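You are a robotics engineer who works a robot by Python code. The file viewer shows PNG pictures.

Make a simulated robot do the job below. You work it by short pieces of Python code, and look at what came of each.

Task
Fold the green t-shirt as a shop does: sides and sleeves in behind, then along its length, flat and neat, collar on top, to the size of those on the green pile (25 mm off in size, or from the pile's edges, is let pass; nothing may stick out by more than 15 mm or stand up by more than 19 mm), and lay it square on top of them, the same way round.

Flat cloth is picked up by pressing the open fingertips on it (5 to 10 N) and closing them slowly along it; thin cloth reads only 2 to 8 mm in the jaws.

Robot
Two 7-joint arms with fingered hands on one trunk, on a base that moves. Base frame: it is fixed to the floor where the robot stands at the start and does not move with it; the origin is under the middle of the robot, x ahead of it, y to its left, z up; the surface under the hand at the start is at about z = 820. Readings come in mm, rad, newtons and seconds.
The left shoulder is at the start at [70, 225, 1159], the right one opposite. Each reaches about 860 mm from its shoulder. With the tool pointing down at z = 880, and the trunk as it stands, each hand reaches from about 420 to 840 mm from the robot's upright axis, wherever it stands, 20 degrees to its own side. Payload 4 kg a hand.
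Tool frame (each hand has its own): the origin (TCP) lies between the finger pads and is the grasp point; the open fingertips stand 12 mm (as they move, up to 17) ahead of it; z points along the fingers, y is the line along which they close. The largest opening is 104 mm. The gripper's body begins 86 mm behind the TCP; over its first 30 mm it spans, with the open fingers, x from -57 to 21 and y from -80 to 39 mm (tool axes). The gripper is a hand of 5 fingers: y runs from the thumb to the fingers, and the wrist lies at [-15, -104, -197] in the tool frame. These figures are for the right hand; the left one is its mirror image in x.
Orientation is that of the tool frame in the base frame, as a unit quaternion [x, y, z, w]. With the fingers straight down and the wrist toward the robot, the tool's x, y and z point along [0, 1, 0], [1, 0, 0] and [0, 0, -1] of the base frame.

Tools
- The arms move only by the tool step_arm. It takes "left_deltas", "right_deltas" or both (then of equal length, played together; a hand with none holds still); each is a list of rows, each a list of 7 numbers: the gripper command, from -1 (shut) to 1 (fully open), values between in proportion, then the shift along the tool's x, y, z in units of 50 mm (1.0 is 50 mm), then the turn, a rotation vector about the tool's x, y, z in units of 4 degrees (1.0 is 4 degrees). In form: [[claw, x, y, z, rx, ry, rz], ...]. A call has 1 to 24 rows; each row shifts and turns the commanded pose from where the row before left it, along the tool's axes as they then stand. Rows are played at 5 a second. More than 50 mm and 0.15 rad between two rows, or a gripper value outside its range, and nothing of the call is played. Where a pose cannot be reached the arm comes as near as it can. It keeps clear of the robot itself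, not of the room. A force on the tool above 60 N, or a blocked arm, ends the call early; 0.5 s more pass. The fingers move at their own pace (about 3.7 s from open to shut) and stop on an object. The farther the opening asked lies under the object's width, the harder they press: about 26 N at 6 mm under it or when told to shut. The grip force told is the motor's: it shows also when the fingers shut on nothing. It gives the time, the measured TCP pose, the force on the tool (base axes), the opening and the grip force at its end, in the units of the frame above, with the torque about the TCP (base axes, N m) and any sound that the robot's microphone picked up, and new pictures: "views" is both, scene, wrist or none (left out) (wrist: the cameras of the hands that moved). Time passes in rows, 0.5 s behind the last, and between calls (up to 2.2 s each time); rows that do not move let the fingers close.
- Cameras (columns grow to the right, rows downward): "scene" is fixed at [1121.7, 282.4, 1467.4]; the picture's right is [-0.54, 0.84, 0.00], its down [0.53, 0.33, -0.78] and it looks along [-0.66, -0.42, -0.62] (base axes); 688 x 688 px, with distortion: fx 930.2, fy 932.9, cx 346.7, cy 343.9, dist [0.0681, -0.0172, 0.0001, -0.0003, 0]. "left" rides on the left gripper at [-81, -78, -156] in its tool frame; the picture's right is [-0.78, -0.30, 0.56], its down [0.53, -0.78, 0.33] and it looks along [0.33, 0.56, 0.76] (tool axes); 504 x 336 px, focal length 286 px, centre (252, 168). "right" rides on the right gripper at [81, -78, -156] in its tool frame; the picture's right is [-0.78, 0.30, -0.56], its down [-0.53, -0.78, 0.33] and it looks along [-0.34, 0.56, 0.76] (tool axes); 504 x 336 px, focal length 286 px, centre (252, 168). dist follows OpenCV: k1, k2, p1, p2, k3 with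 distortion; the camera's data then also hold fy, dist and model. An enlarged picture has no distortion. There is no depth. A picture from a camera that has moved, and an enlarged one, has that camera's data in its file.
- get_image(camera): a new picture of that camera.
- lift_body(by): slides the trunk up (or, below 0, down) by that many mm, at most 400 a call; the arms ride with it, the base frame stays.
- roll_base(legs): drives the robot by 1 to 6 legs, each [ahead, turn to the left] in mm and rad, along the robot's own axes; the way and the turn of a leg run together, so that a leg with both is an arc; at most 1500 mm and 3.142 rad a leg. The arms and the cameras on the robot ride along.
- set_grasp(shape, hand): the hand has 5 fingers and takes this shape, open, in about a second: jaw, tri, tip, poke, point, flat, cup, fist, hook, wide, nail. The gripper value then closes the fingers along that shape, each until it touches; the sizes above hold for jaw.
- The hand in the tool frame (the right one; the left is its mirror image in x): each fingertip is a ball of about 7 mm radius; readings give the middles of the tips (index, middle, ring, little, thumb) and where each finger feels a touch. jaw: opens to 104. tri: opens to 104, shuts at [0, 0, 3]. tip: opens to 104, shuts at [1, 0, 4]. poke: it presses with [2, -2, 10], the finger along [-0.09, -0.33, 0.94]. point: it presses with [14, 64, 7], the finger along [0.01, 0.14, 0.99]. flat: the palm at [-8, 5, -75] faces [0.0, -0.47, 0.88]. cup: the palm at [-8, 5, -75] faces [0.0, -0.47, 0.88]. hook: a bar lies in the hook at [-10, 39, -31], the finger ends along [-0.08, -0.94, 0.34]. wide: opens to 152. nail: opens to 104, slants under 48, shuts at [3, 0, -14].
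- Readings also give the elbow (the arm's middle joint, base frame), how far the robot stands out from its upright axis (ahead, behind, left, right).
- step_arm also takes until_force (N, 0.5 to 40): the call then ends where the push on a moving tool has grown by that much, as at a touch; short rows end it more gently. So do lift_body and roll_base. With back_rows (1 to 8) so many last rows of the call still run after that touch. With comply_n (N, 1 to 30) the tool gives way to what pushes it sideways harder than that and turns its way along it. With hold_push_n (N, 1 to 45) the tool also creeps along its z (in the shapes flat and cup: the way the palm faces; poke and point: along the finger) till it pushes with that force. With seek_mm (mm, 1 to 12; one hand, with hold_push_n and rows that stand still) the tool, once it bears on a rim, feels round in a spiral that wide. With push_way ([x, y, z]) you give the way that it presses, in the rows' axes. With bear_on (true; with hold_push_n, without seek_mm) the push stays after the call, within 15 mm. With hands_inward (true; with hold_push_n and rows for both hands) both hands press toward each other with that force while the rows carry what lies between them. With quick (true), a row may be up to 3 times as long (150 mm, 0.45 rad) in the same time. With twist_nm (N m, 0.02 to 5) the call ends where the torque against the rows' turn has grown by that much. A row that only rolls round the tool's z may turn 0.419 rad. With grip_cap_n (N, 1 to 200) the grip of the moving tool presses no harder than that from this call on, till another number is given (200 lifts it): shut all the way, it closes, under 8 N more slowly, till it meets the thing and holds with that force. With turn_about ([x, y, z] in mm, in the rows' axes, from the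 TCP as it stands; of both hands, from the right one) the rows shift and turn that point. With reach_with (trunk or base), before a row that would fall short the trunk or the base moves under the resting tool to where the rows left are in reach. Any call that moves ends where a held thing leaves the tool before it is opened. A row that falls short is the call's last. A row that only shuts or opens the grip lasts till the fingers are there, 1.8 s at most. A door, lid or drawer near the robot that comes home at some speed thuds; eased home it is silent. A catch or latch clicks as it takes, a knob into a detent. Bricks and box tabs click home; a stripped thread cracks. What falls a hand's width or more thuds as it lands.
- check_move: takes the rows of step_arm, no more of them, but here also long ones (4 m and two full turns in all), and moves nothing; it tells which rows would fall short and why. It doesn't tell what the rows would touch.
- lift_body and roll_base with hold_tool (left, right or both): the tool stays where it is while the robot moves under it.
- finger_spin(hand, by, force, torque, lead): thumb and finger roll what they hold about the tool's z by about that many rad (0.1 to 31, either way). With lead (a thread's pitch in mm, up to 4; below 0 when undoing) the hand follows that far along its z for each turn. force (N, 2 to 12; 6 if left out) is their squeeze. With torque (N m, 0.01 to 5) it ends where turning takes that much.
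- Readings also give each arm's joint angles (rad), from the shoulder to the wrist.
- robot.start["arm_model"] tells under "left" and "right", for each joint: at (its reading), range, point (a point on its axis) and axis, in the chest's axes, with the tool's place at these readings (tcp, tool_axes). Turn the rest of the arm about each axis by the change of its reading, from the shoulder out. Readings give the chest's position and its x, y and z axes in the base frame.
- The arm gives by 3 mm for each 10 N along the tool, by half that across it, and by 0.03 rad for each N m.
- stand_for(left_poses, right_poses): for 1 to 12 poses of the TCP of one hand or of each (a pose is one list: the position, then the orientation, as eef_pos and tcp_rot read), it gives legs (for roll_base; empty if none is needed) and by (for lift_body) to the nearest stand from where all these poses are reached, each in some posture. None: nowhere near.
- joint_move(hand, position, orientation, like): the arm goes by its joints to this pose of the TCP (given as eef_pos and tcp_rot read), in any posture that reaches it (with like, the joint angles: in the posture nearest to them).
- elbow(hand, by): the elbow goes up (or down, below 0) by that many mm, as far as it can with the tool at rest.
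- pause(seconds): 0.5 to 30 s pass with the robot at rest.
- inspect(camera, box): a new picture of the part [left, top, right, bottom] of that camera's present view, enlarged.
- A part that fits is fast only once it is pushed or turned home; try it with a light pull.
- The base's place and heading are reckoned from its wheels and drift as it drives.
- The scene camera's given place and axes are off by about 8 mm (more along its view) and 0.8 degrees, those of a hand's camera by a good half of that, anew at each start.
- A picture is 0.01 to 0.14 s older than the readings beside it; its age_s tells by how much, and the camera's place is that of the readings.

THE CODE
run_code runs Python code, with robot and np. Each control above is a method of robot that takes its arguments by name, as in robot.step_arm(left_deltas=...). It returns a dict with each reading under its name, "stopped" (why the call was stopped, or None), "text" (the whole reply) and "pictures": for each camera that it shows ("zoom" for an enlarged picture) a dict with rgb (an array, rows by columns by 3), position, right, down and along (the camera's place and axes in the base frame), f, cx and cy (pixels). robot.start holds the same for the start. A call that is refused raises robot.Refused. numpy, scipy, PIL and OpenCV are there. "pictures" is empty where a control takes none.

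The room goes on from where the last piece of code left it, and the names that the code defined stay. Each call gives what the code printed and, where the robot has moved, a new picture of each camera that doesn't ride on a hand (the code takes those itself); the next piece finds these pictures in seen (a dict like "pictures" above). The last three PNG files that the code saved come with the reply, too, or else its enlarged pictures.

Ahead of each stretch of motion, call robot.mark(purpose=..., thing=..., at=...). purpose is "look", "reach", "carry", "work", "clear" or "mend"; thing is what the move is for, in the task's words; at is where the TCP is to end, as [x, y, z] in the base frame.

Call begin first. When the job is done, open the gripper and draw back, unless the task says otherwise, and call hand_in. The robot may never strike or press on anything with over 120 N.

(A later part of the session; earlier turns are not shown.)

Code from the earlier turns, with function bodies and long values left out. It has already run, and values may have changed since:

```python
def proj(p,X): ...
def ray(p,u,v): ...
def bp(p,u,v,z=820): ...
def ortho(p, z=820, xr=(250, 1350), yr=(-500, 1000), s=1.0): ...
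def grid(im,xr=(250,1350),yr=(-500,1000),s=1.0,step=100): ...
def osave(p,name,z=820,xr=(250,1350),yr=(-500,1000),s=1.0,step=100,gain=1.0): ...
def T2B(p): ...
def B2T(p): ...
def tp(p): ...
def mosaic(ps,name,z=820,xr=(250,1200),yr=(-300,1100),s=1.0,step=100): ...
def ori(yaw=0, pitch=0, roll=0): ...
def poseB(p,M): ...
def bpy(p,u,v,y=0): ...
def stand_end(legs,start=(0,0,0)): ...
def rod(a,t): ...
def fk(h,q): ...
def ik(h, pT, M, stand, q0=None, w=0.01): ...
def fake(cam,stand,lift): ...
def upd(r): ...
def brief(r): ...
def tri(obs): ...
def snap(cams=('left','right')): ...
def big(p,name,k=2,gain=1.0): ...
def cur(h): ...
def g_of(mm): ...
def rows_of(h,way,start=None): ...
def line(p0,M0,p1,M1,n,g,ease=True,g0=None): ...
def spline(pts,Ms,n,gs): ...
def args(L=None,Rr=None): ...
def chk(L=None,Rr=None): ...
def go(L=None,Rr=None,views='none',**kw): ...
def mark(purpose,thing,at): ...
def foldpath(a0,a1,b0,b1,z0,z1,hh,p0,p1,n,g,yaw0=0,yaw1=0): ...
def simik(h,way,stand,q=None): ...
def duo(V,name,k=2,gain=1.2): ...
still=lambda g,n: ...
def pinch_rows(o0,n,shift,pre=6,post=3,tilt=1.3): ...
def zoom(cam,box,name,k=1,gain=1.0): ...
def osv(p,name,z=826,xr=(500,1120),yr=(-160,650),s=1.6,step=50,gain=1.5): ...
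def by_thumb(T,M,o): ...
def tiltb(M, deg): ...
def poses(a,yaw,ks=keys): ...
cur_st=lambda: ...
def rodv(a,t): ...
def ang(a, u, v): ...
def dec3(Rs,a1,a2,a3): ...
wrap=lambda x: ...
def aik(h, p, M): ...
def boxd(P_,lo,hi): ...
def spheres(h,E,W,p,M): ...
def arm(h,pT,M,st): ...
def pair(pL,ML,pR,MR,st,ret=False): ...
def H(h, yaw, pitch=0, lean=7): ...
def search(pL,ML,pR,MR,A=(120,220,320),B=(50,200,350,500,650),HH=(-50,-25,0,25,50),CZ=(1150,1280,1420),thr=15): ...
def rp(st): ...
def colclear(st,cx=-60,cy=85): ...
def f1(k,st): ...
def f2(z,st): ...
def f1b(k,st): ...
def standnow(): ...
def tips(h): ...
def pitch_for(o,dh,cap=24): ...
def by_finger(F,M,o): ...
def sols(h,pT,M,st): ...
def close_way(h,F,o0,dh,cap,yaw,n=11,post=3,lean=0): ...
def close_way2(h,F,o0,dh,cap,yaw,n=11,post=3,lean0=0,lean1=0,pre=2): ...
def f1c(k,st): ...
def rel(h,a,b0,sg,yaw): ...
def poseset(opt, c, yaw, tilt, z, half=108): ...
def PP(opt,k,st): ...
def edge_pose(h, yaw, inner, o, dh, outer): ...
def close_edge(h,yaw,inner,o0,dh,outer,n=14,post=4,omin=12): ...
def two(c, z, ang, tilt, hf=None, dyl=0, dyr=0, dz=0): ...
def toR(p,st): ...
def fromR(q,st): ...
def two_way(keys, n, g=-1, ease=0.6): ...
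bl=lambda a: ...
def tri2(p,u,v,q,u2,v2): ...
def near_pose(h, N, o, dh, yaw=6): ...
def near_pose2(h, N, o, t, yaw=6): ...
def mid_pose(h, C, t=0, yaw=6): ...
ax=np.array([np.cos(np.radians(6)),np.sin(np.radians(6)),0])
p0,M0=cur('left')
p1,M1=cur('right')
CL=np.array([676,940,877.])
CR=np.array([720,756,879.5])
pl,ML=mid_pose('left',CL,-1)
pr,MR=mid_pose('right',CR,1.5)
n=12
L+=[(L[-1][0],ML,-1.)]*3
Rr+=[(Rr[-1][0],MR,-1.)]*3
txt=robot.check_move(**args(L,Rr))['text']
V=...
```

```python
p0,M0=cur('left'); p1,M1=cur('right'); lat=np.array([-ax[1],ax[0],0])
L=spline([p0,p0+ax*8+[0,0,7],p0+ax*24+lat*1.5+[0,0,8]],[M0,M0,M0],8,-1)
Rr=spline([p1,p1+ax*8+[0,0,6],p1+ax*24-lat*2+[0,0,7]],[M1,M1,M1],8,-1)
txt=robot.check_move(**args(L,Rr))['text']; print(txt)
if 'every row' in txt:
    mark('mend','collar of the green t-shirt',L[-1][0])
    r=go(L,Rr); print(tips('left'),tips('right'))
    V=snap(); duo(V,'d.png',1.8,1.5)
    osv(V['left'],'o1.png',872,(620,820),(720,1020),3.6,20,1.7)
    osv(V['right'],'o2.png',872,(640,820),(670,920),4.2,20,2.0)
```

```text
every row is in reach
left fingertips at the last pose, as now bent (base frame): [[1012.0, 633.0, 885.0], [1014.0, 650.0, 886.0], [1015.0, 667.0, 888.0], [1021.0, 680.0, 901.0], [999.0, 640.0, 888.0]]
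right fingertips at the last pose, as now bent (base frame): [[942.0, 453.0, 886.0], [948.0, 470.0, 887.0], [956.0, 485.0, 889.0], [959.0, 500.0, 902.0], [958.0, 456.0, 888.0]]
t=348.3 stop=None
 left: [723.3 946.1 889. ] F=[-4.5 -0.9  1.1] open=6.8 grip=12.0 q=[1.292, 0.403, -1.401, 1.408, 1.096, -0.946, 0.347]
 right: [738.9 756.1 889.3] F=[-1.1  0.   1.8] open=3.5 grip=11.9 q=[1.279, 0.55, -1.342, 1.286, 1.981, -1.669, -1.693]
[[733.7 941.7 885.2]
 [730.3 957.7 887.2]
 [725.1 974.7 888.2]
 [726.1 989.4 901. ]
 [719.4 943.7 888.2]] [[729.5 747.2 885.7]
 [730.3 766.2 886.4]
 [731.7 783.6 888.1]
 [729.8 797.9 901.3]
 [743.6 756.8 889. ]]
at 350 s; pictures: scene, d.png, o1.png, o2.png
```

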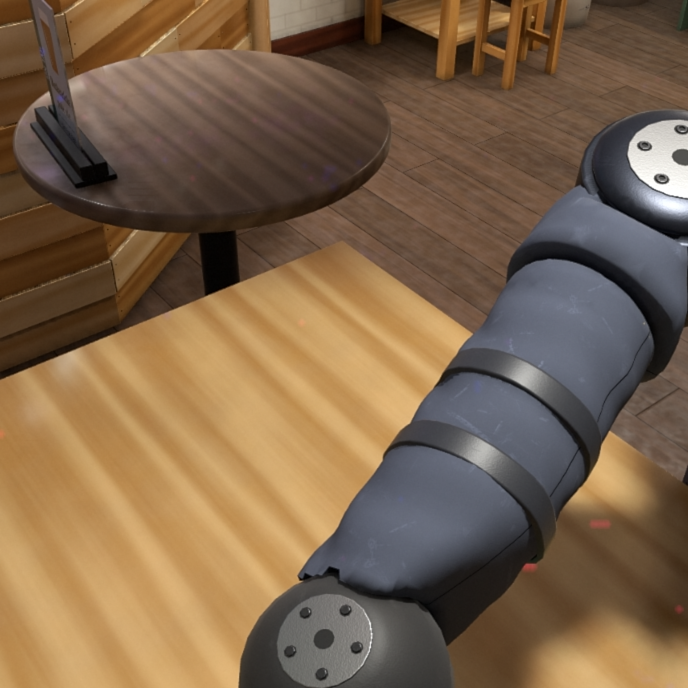

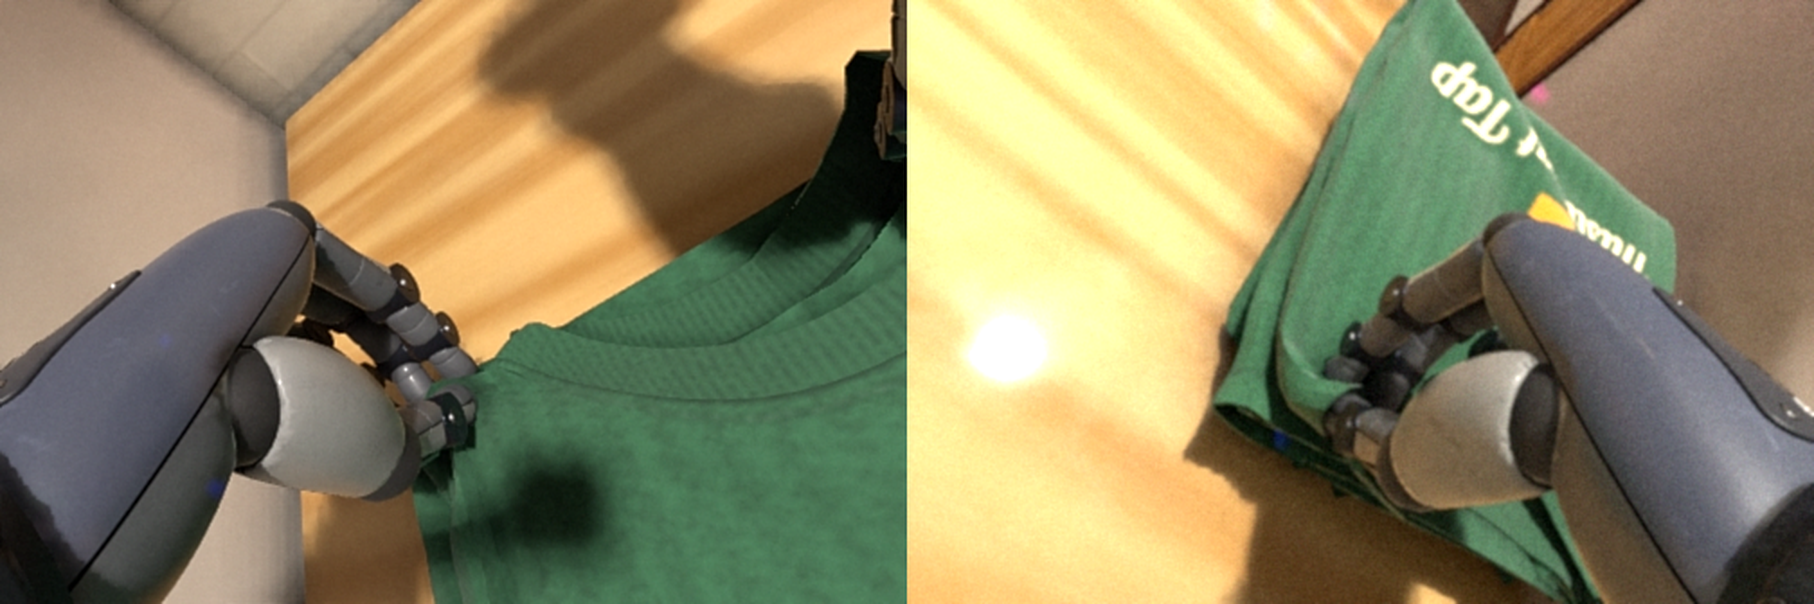

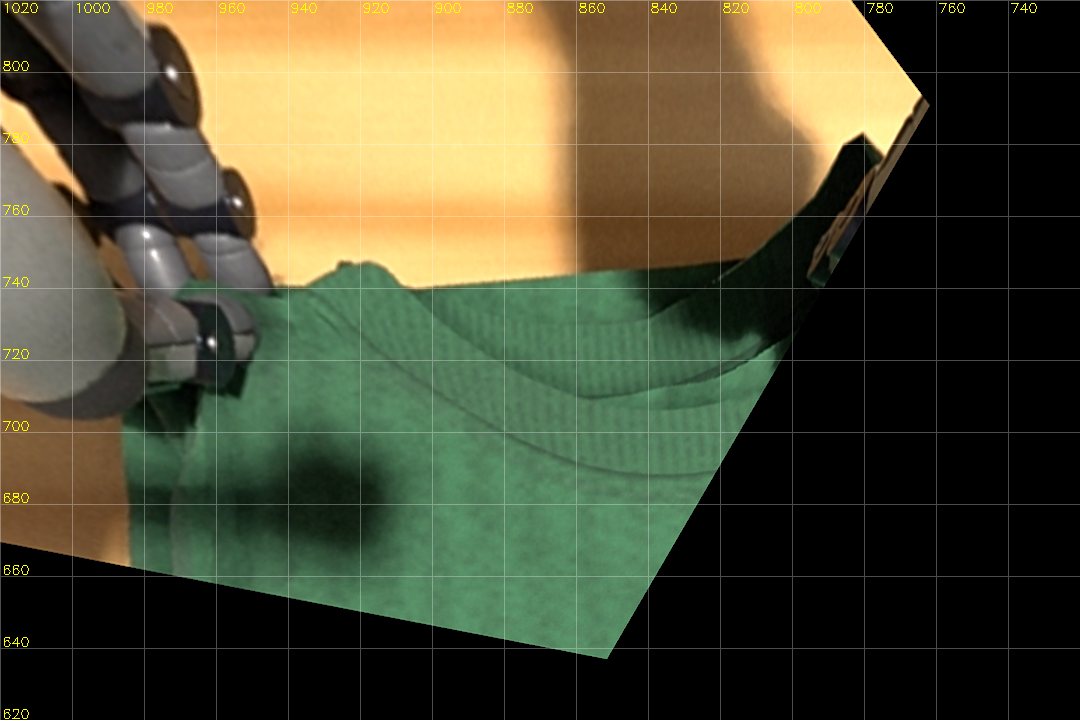

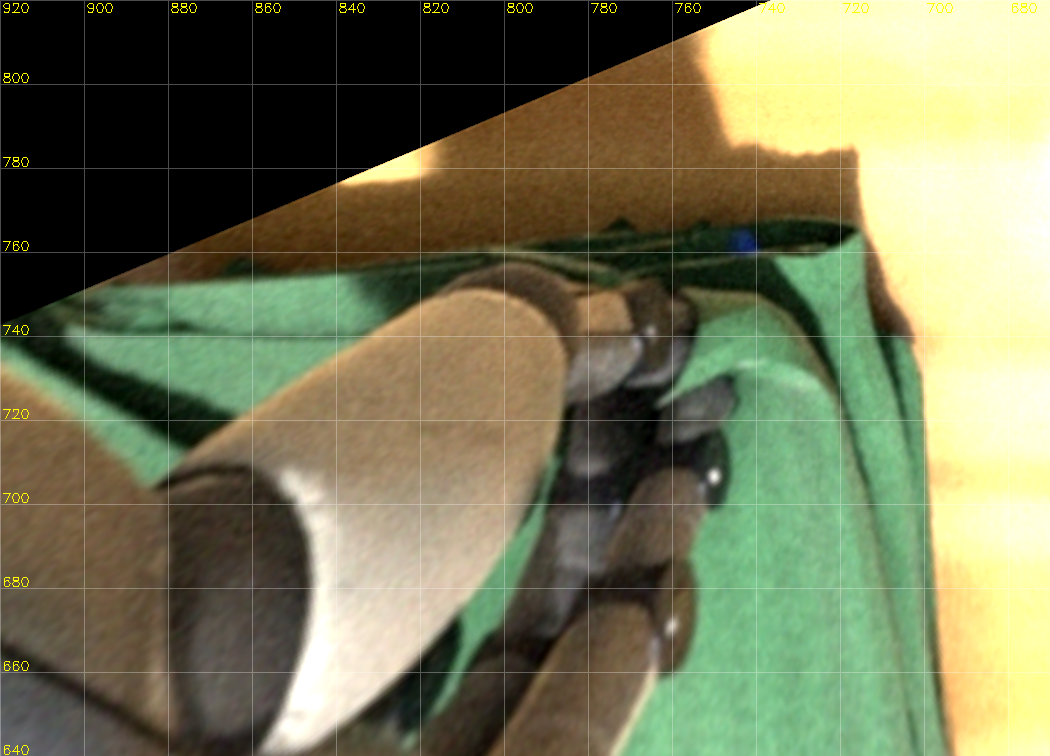

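```python
VN=V
zl=zoom('left',[200,120,400,300],'z1.png',2,1.8)
zr=zoom('right',[160,180,400,336],'z2.png',2,2.6)
zr=zoom('right',[220,0,450,190],'z3.png',2,1.5)
```

```text
at 354 s; pictures: z1.png, z2.png, z3.png
```

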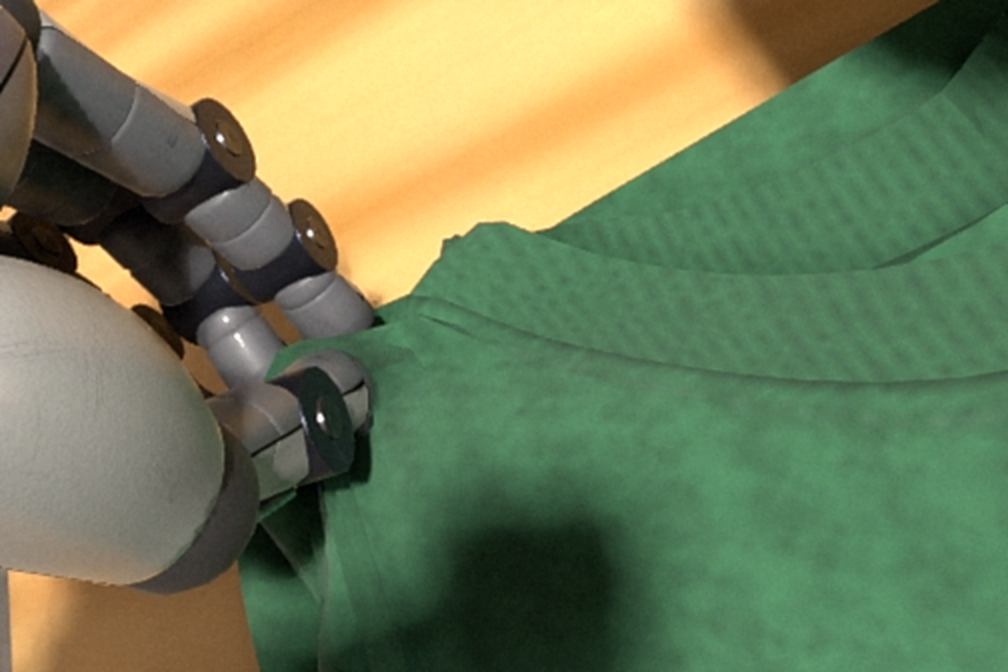

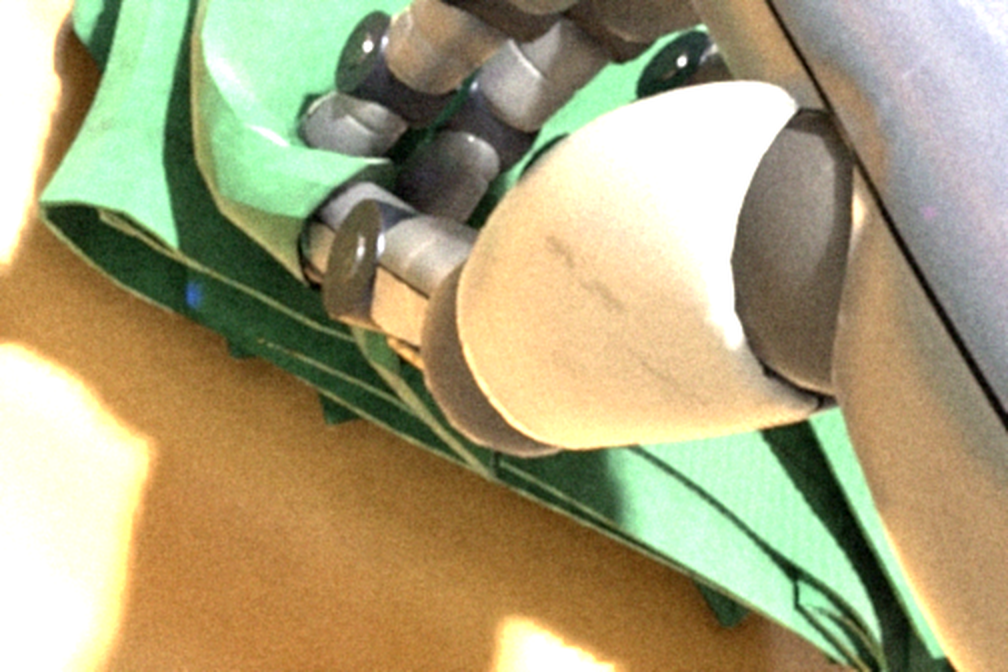

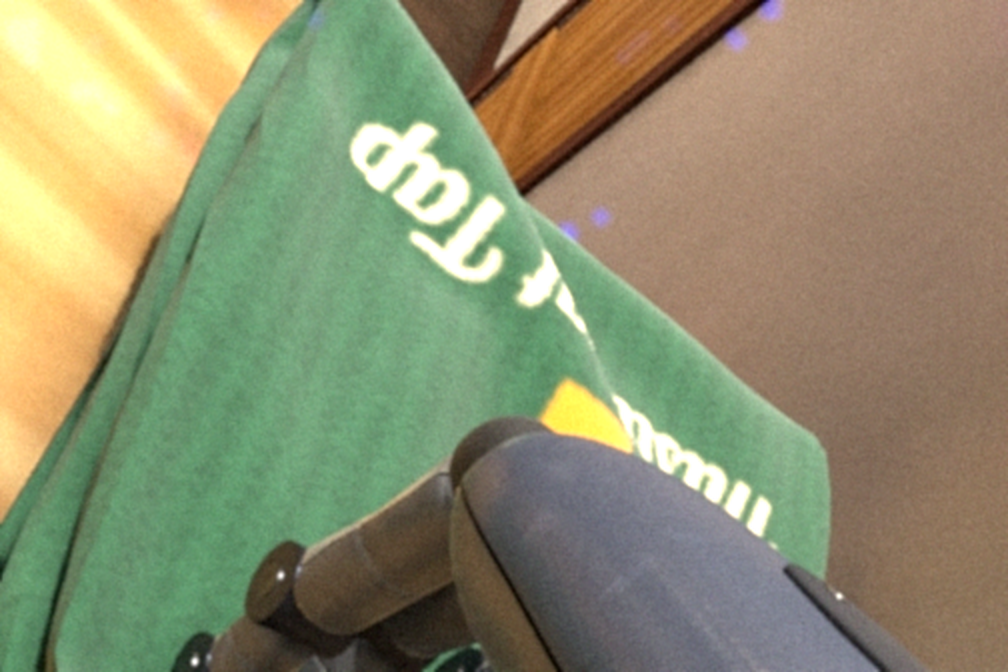

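```python
st=standnow(); p1,M1=cur('right')
def mid_pose(h,C,t=0,yaw=6,lean=0):
    M=H(h,yaw,-t,lean) if h=='left' else H(h,yaw+180,t,lean)
    return np.asarray(C,float)-M@np.array([0,0,3.2]),M
def handclear(pL,ML,pR,MR):
    def S(h,p,M):
        sx=-1 if h=='left' else 1
        pts=np.array([[-15*sx,-104,-197],[-15*sx,-65,-145],[-15*sx,-10,-85],[-15*sx,10,-35],[81*sx,-78,-156],[40*sx,-80,-160],[-43*sx,12,-14],[0,-25,-30]]); 
        return p+pts@M.T,np.array([45,40,48,42,26,15,9,14])
    A,ra=S('left',pL,ML); B,rb=S('right',pR,MR); D=np.linalg.norm(A[:,None]-B[None],axis=-1)-ra[:,None]-rb[None]
    return round(D.min()),np.unravel_index(D.argmin(),D.shape)
for b in (845,855,865):
    for lean in (0,6,12):
        for dz in (0,25):
            pl,ML=mid_pose('left',[730,b,872],15,6,lean); print(b,lean,dz,handclear(pl,ML,p1+[0,0,dz],M1),int(pair(pl,ML,p1+[0,0,dz],M1,st)))
# heights of the band's and the hem's edges from the two cameras
for zz in (860,864,868,872,876):
    print(zz,'band L',np.round(B2T(bp(VN['left'],700/1.8,277/1.8,zz))),'| hem L',np.round(B2T(bp(VN['left'],680/1.8,257/1.8,zz))))
```

```text
845 0 0 (-6, (np.int64(2), np.int64(2))) -5
845 0 25 (-8, (np.int64(4), np.int64(2))) -7
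845 6 0 (4, (np.int64(2), np.int64(2))) 3
845 6 25 (-3, (np.int64(4), np.int64(2))) -3
845 12 0 (13, (np.int64(2), np.int64(2))) 12
845 12 25 (5, (np.int64(4), np.int64(2))) 4
855 0 0 (4, (np.int64(2), np.int64(2))) 4
855 0 25 (-9, (np.int64(4), np.int64(2))) -8
855 6 0 (14, (np.int64(2), np.int64(2))) 13
855 6 25 (-2, (np.int64(4), np.int64(2))) -1
855 12 0 (23, (np.int64(2), np.int64(2))) 22
855 12 25 (8, (np.int64(4), np.int64(2))) 8
865 0 0 (11, (np.int64(4), np.int64(2))) 11
865 0 25 (-8, (np.int64(4), np.int64(2))) -8
865 6 0 (21, (np.int64(4), np.int64(2))) 20
865 6 25 (1, (np.int64(4), np.int64(2))) 1
865 12 0 (32, (np.int64(4), np.int64(2))) 31
865 12 25 (13, (np.int64(4), np.int64(2))) 12
860 band L [740. 855. 860.] | hem L [751. 858. 860.]
864 band L [738. 855. 864.] | hem L [748. 858. 864.]
868 band L [736. 855. 868.] | hem L [746. 858. 868.]
872 band L [734. 855. 872.] | hem L [744. 858. 872.]
876 band L [732. 855. 876.] | hem L [742. 858. 876.]
at 354 s; pictures: none, as the robot has not moved
```

```python
p0,M0=cur('left'); p1,M1=cur('right')
L=[];Rr=[]
for o,da,dz in [(4,-2,-2),(9,-5,-4),(14,-8,-5),(19,-11,-5),(24,-14,-4),(26,-15,4),(26,-15,16),(26,-15,28)]:
    L.append((p0+ax*da+[0,0,dz],M0,g_of(o))); Rr.append((p1+ax*da+[0,0,dz],M1,g_of(o)))
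pl,ML=mid_pose('left',[730,847,912],18,6,0); pr,MR=mid_pose('right',[735,690,935],5)
print(handclear(pl,ML,pr,MR))
L+=line(L[-1][0],M0,pl,ML,9,g_of(24),g0=g_of(26)); Rr+=line(Rr[-1][0],M1,pr,MR,9,g_of(26))
print(min(handclear(a[0],a[1],b[0],b[1])[0] for a,b in zip(L,Rr)))
txt=robot.check_move(**args(L,Rr))['text']; print(txt)
if 'every row' in txt:
    mark('mend','collar of the green t-shirt',L[-1][0])
    r=go(L,Rr); print(tips('left'))
    V=snap(); duo(V,'d.png',1.8,1.5)
    osv(V['left'],'o1.png',868,(620,820),(680,1000),3.4,20,1.7)
    osv(V['right'],'o2.png',868,(620,820),(670,1000),3.4,20,1.8)
```

```text
(21, (np.int64(4), np.int64(2)))
21
every row is in reach
left fingertips at the last pose, as now bent (base frame): [[983.0, 538.0, 908.0], [986.0, 555.0, 911.0], [988.0, 572.0, 913.0], [998.0, 584.0, 924.0], [972.0, 545.0, 916.0]]
right fingertips at the last pose, as now bent (base frame): [[916.0, 392.0, 935.0], [923.0, 408.0, 936.0], [930.0, 424.0, 937.0], [934.0, 439.0, 950.0], [932.0, 395.0, 937.0]]
t=361.3 stop=None
 left: [731.6 846.4 915.4] F=[-2.1  0.2  0.7] open=25.0 grip=0.0 q=[1.419, 0.113, -1.44, 1.264, 1.25, -1.326, 0.445]
 right: [736.6 689.4 937.6] F=[1.6 1.2 0.7] open=25.7 grip=0.0 q=[1.309, 0.763, -1.307, 1.531, 2.112, -1.712, -1.628]
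[[749.6 842.8 905.8]
 [747.9 859.4 905.8]
 [747.  876.3 909.6]
 [751.7 890.7 920. ]
 [711.1 844.  919.6]]
at 361 s; pictures: scene, d.png, o1.png, o2.png
```

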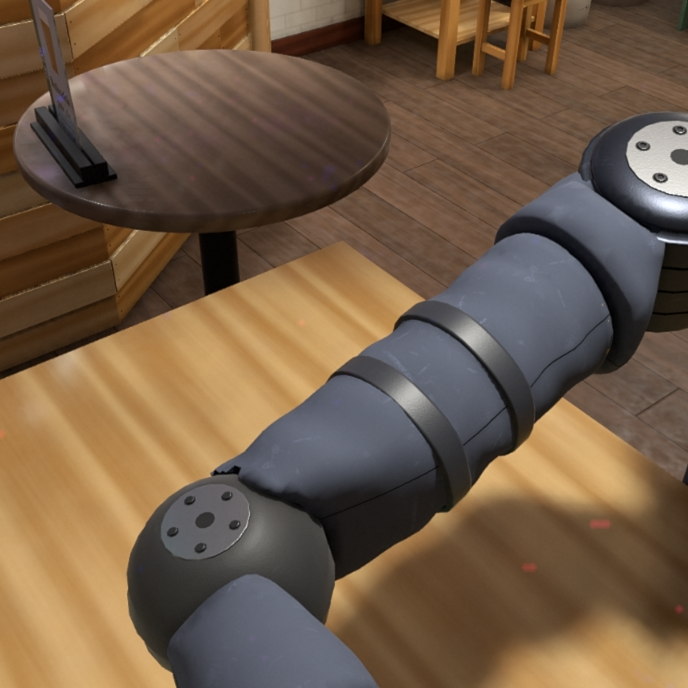

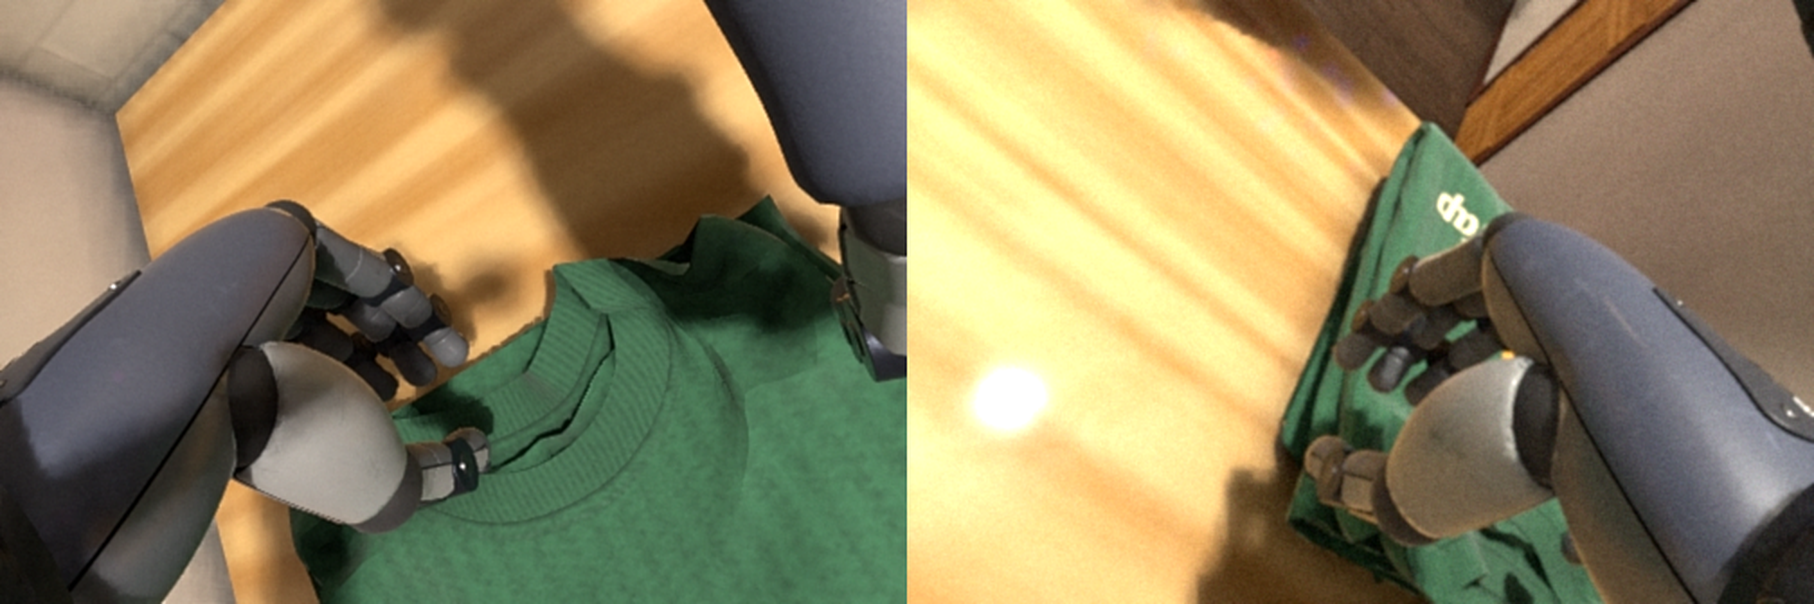

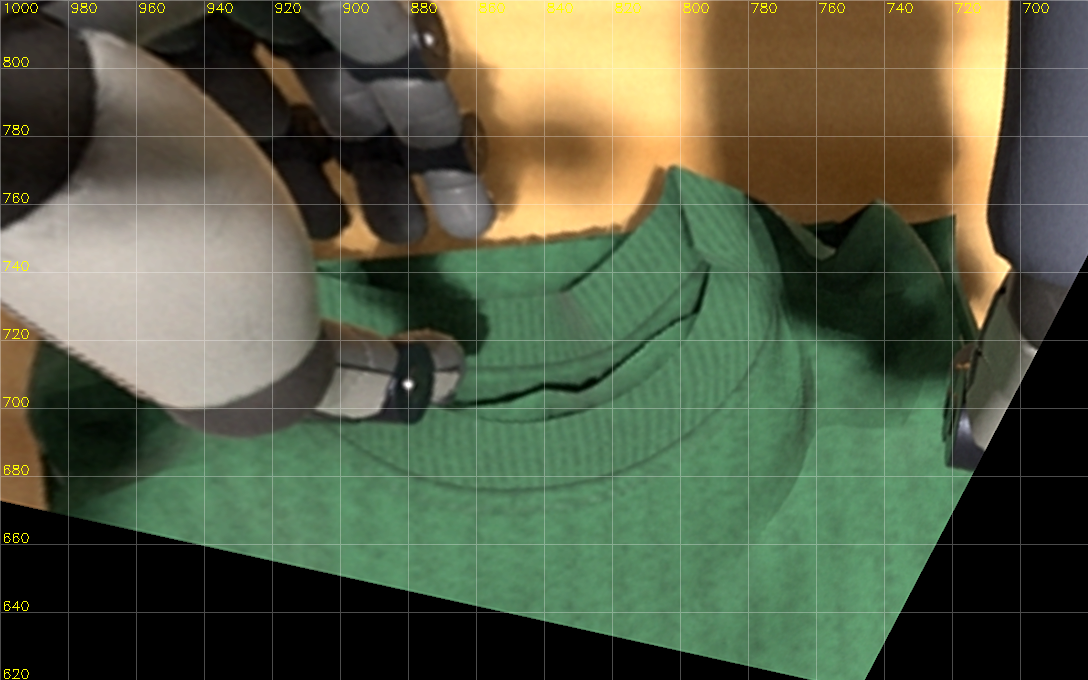

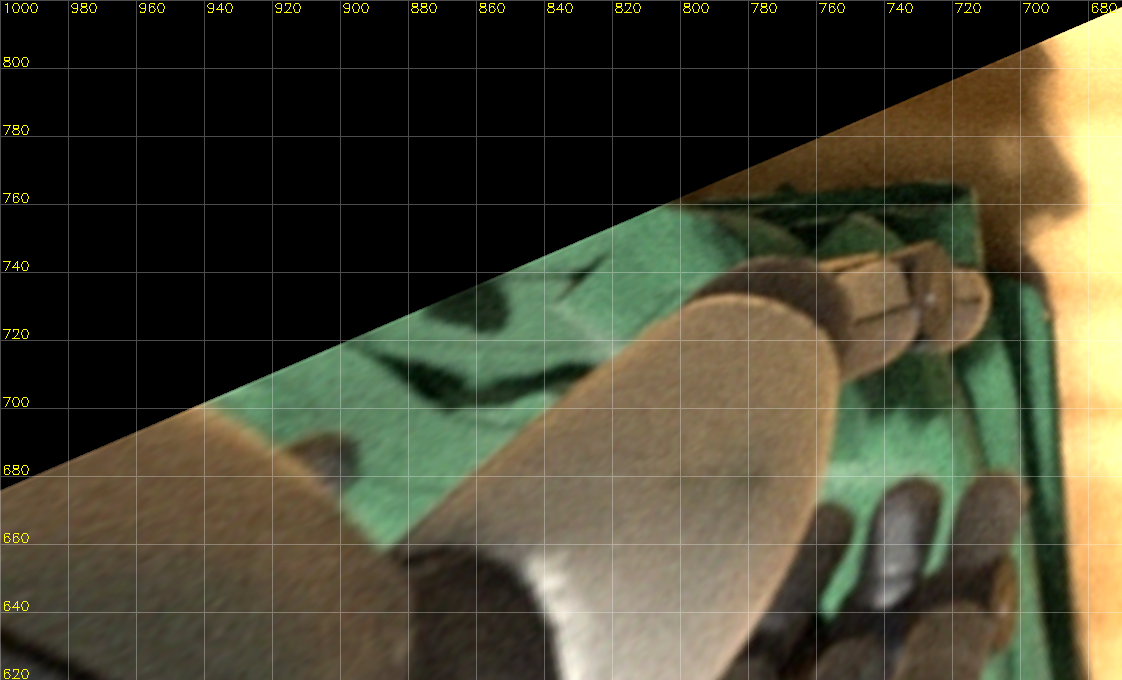

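```python
N=np.array([707,846,875.]); o0=29
p0,M0=cur('left')
pl,ML=near_pose2('left',N,o0,17)
L=line(p0,M0,pl,ML,6,g_of(o0),g0=g_of(25))
for i in range(1,9):
    o=o0*(1-i/8); L.append((*near_pose2('left',N+ax*2*i/8,o,17),g_of(o)))
L+=[(L[-1][0],L[-1][1],-1.)]*3
p1,M1=cur('right'); print(min(handclear(a[0],a[1],p1,M1)[0] for a in L))
txt=robot.check_move(**args(L,None))['text']; print(txt)
if 'every row' in txt:
    mark('mend','collar of the green t-shirt',L[-1][0])
    r=go(L,None); print(tips('left'),r['left_fingertips'])
    V=snap(); duo(V,'d.png',1.8,1.5)
    zl=zoom('left',[190,130,400,310],'z1.png',2,1.7)
    zr=zoom('right',[220,240,400,336],'z2.png',2,2.0)
```

```text
2
every row is in reach
left fingertips at the last pose, as now bent (base frame): [[978.0, 542.0, 866.0], [983.0, 558.0, 866.0], [989.0, 574.0, 870.0], [997.0, 586.0, 881.0], [943.0, 557.0, 879.0]]
t=365.2 stop=None
 left: [716.7 847.5 875.5] F=[ 0.4  1.  -0.1] open=4.5 grip=11.8 q=[1.365, 0.164, -1.494, 1.335, 1.199, -1.257, 0.485]
 right: [736.3 689.4 937.8] F=[2.1 0.7 1.2] open=25.7 grip=0.2 q=[1.309, 0.763, -1.307, 1.532, 2.112, -1.712, -1.627]
[[723.4 842.  869.4]
 [720.3 858.5 871.8]
 [717.6 876.2 874.6]
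 [721.7 891.8 884.7]
 [715.8 847.3 875.9]] [[-6.2, 7.7, 4.0], [10.5, 5.7, 2.2], [28.4, 4.1, -0.2], [43.6, 6.6, -11.4], [-0.1, -0.9, -0.1]]
at 369 s; pictures: scene, d.png, z1.png, z2.png
```

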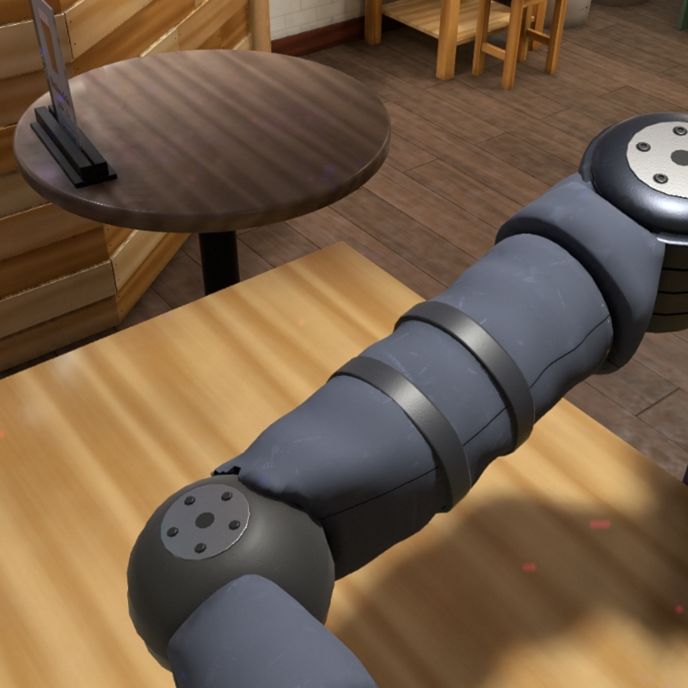

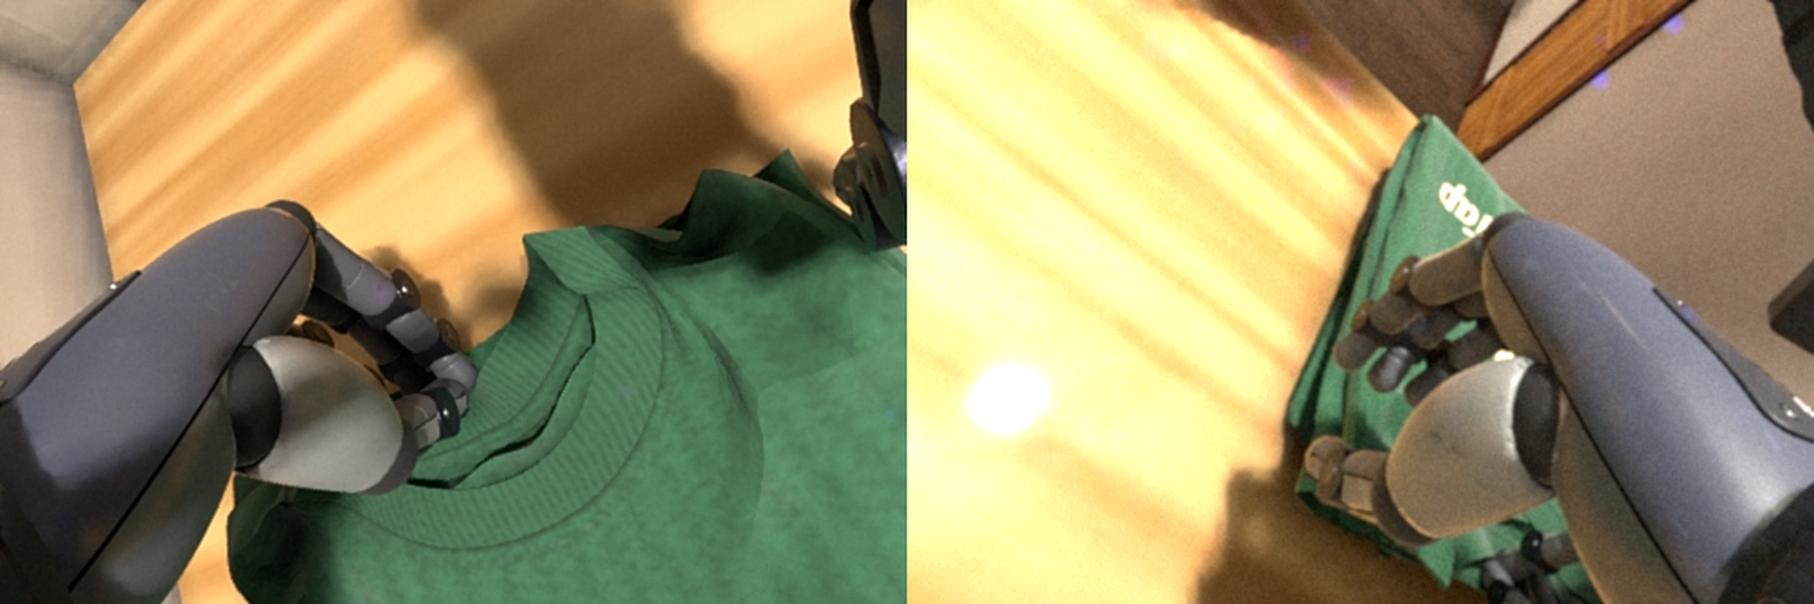

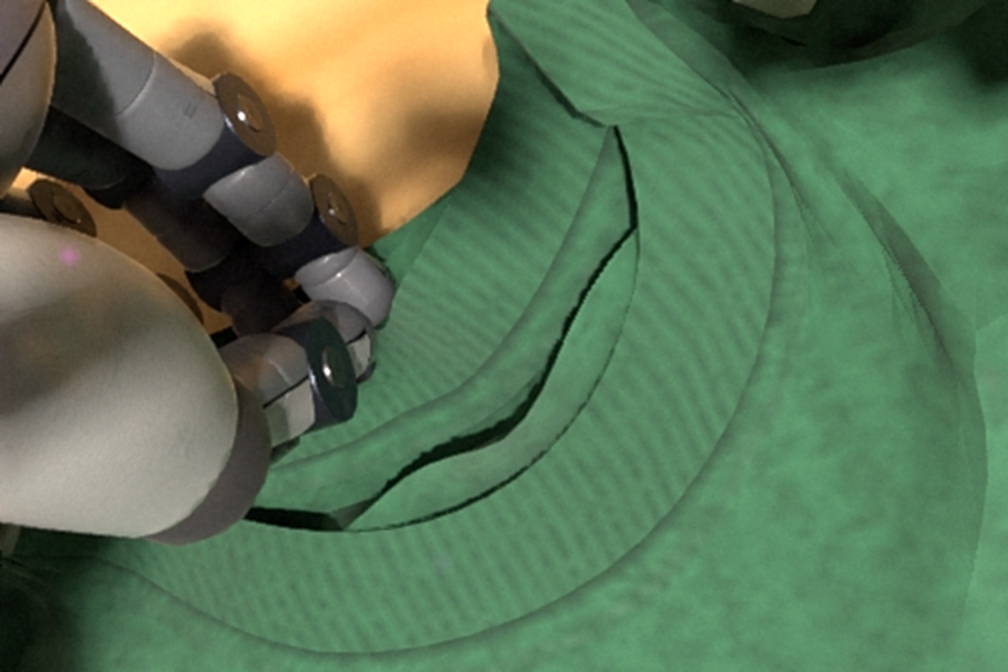

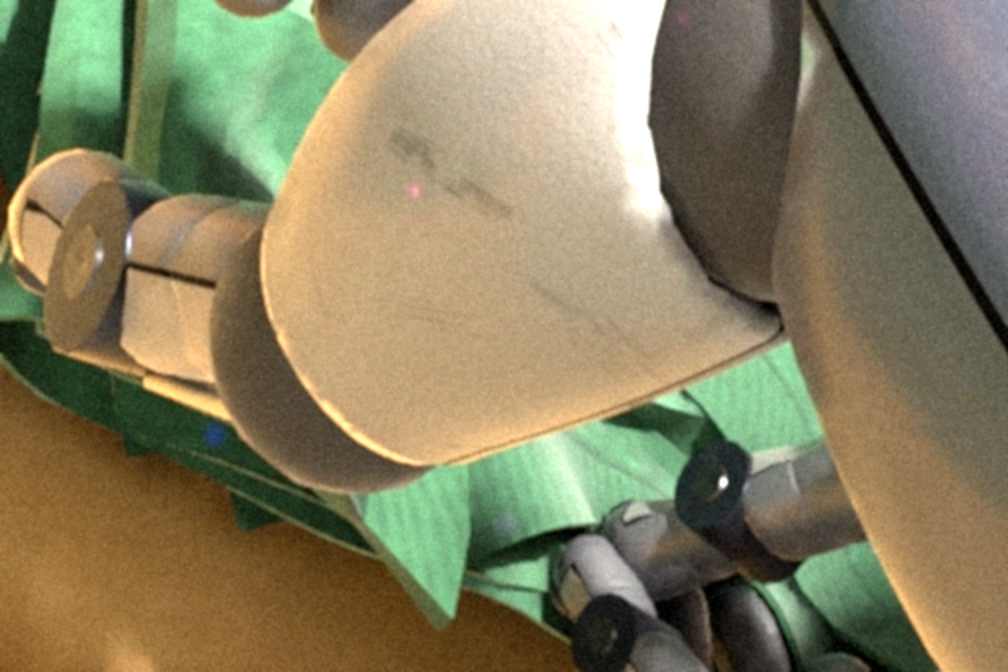

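```python
VO=V
osv(V['left'],'o1.png',868,(620,820),(680,1000),3.4,20,1.7)
osv(V['right'],'o2.png',868,(620,820),(670,1000),3.4,20,1.8)
osv(V['right'],'o3.png',850,(320,800),(620,820),2.2,20,1.6)
```

```text
at 369 s; pictures: o1.png, o2.png, o3.png
```

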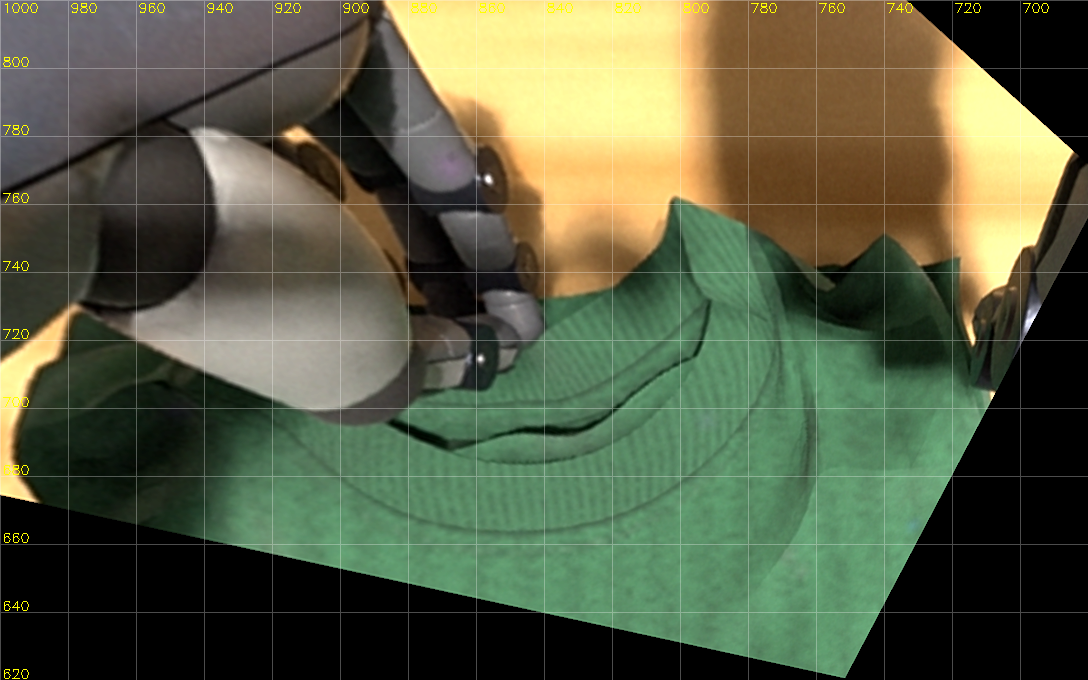

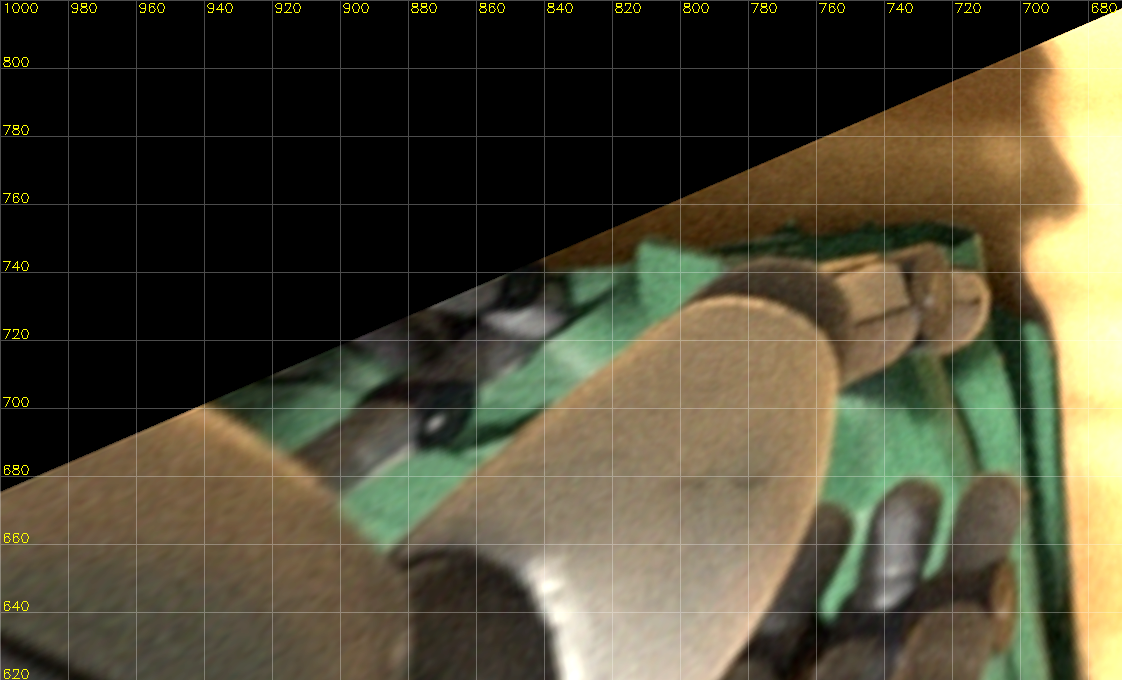

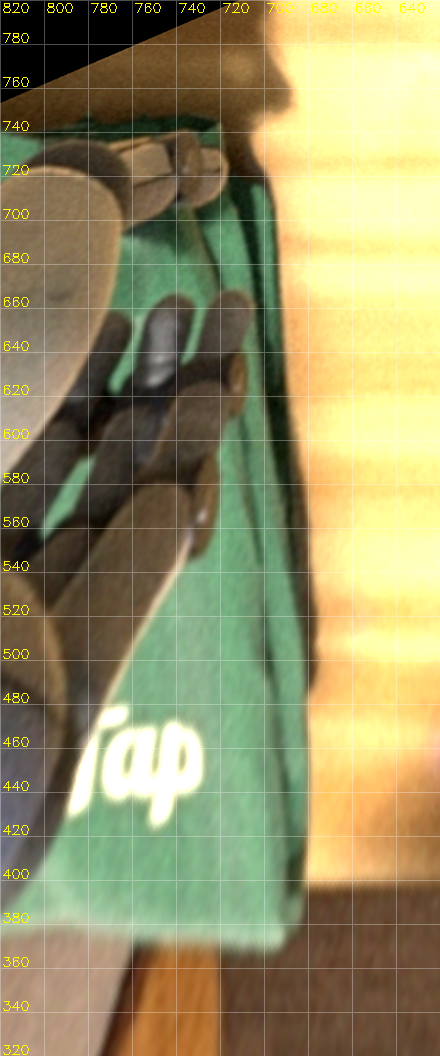

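```python
p0,M0=cur('left')
L=line(p0,M0,p0+ax*6+[0,0,14],M0,4,-1)
mark('mend','collar of the green t-shirt',L[-1][0])
r=go(L,None)
zl=zoom('left',[190,130,400,310],'z1.png',2,1.7)
zr=zoom('right',[220,240,400,336],'z2.png',2,2.0)
```

```text
t=370.2 stop=stopped in row 4 (left hand): the held thing left the tool; the commanded pose is now the measured one
 left: [722.7 848.1 889.7] F=[-0.  -0.8 -2.4] open=0.1 grip=0.7 q=[1.386, 0.148, -1.477, 1.312, 1.216, -1.278, 0.473]
 right: [736.2 689.6 937.8] F=[2.  0.7 1.1] open=25.7 grip=0.1 q=[1.309, 0.763, -1.307, 1.532, 2.112, -1.712, -1.627]
at 370 s; pictures: scene, z1.png, z2.png
```

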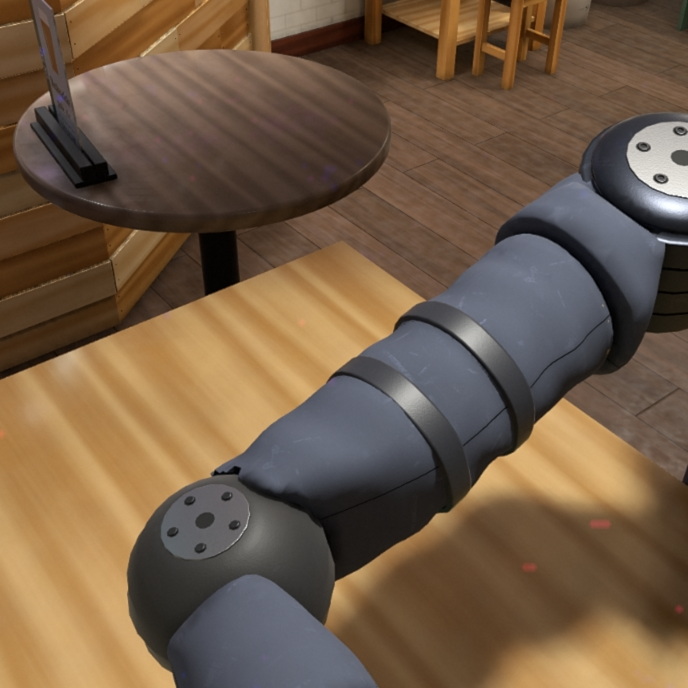

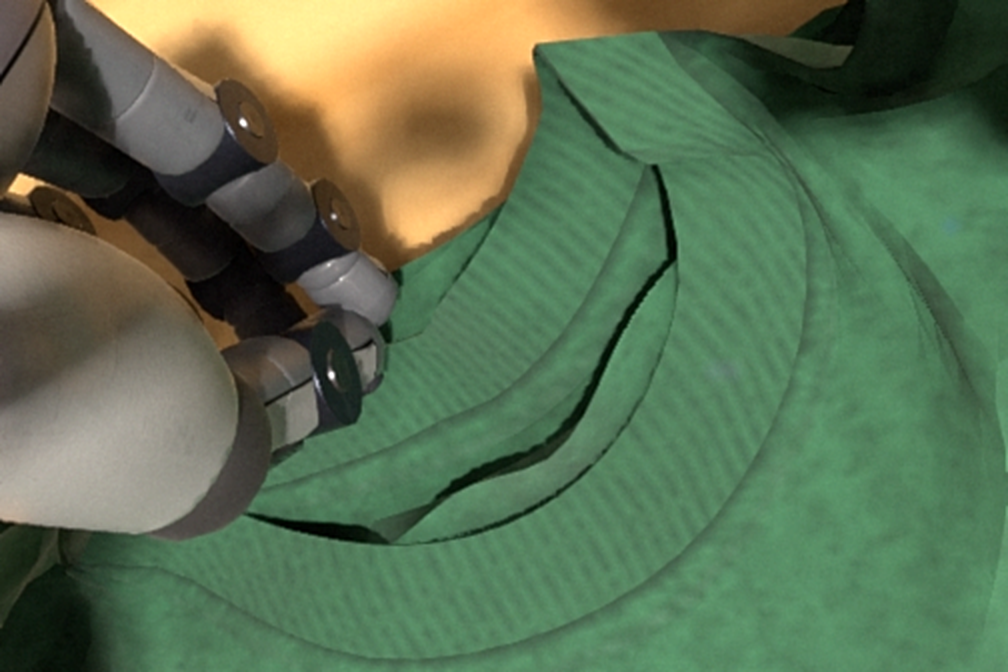

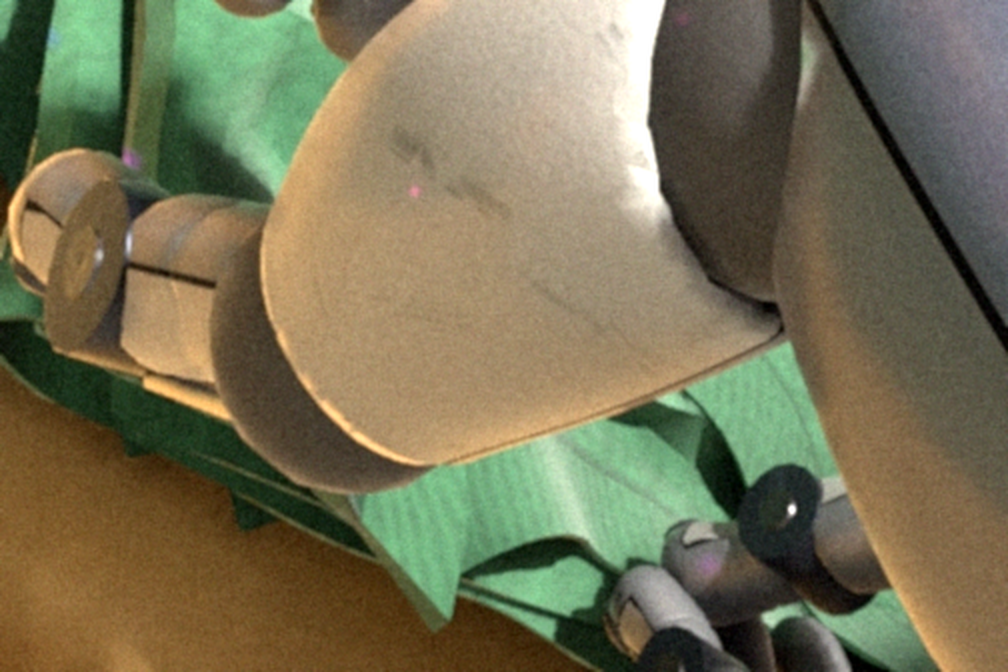

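```python
p0,M0=cur('left'); p1,M1=cur('right')
pl,ML=mid_pose('left',[690,958,925],0); pr,MR=mid_pose('right',[722,752,925],2)
L=spline([p0,p0+[-5,20,25],pl],[M0,M0,ML],10,[-1,g_of(10),g_of(42)])
Rr=spline([p1,p1+[0,5,0],pr],[M1,M1,MR],10,[g_of(26),g_of(30),g_of(42)])
print(min(handclear(a[0],a[1],b[0],b[1])[0] for a,b in zip(L,Rr)))
txt=robot.check_move(**args(L,Rr))['text']; print(txt)
if 'every row' in txt:
    mark('mend','shoulders of the green t-shirt',pl)
    r=go(L,Rr); print(tips('left'),tips('right'))
    V=snap(); duo(V,'d.png',1.8,1.5)
    osv(V['left'],'o1.png',872,(600,780),(780,1030),4.2,10,1.7)
    osv(V['right'],'o2.png',872,(620,790),(670,900),4.4,10,1.8)
```

```text
17
every row is in reach
left fingertips at the last pose, as now bent (base frame): [[981.0, 657.0, 924.0], [983.0, 674.0, 925.0], [985.0, 691.0, 927.0], [990.0, 705.0, 940.0], [973.0, 665.0, 927.0]]
right fingertips at the last pose, as now bent (base frame): [[915.0, 459.0, 925.0], [919.0, 475.0, 925.0], [923.0, 491.0, 929.0], [924.0, 507.0, 941.0], [956.0, 454.0, 924.0]]
t=372.7 stop=None
 left: [689.4 958.7 928.3] F=[-1.8 -2.9  1.9] open=42.2 grip=0.0 q=[1.346, 0.508, -1.368, 1.525, 1.173, -1.033, 0.335]
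 right: [721.8 752.3 928. ] F=[ 0.7  0.4 -0.1] open=41.0 grip=0.0 q=[1.33, 0.572, -1.323, 1.382, 2.033, -1.688, -1.597]
[[ 718.8  955.6  924.2]
 [ 715.9  972.9  924.4]
 [ 715.8  989.9  927.3]
 [ 715.9 1005.   940.1]
 [ 660.9  955.5  924.9]] [[694.8 743.5 924.2]
 [692.4 759.5 924.8]
 [690.8 777.6 928.2]
 [687.4 792.4 941.3]
 [749.7 756.5 923.3]]
at 373 s; pictures: scene, d.png, o1.png, o2.png
```

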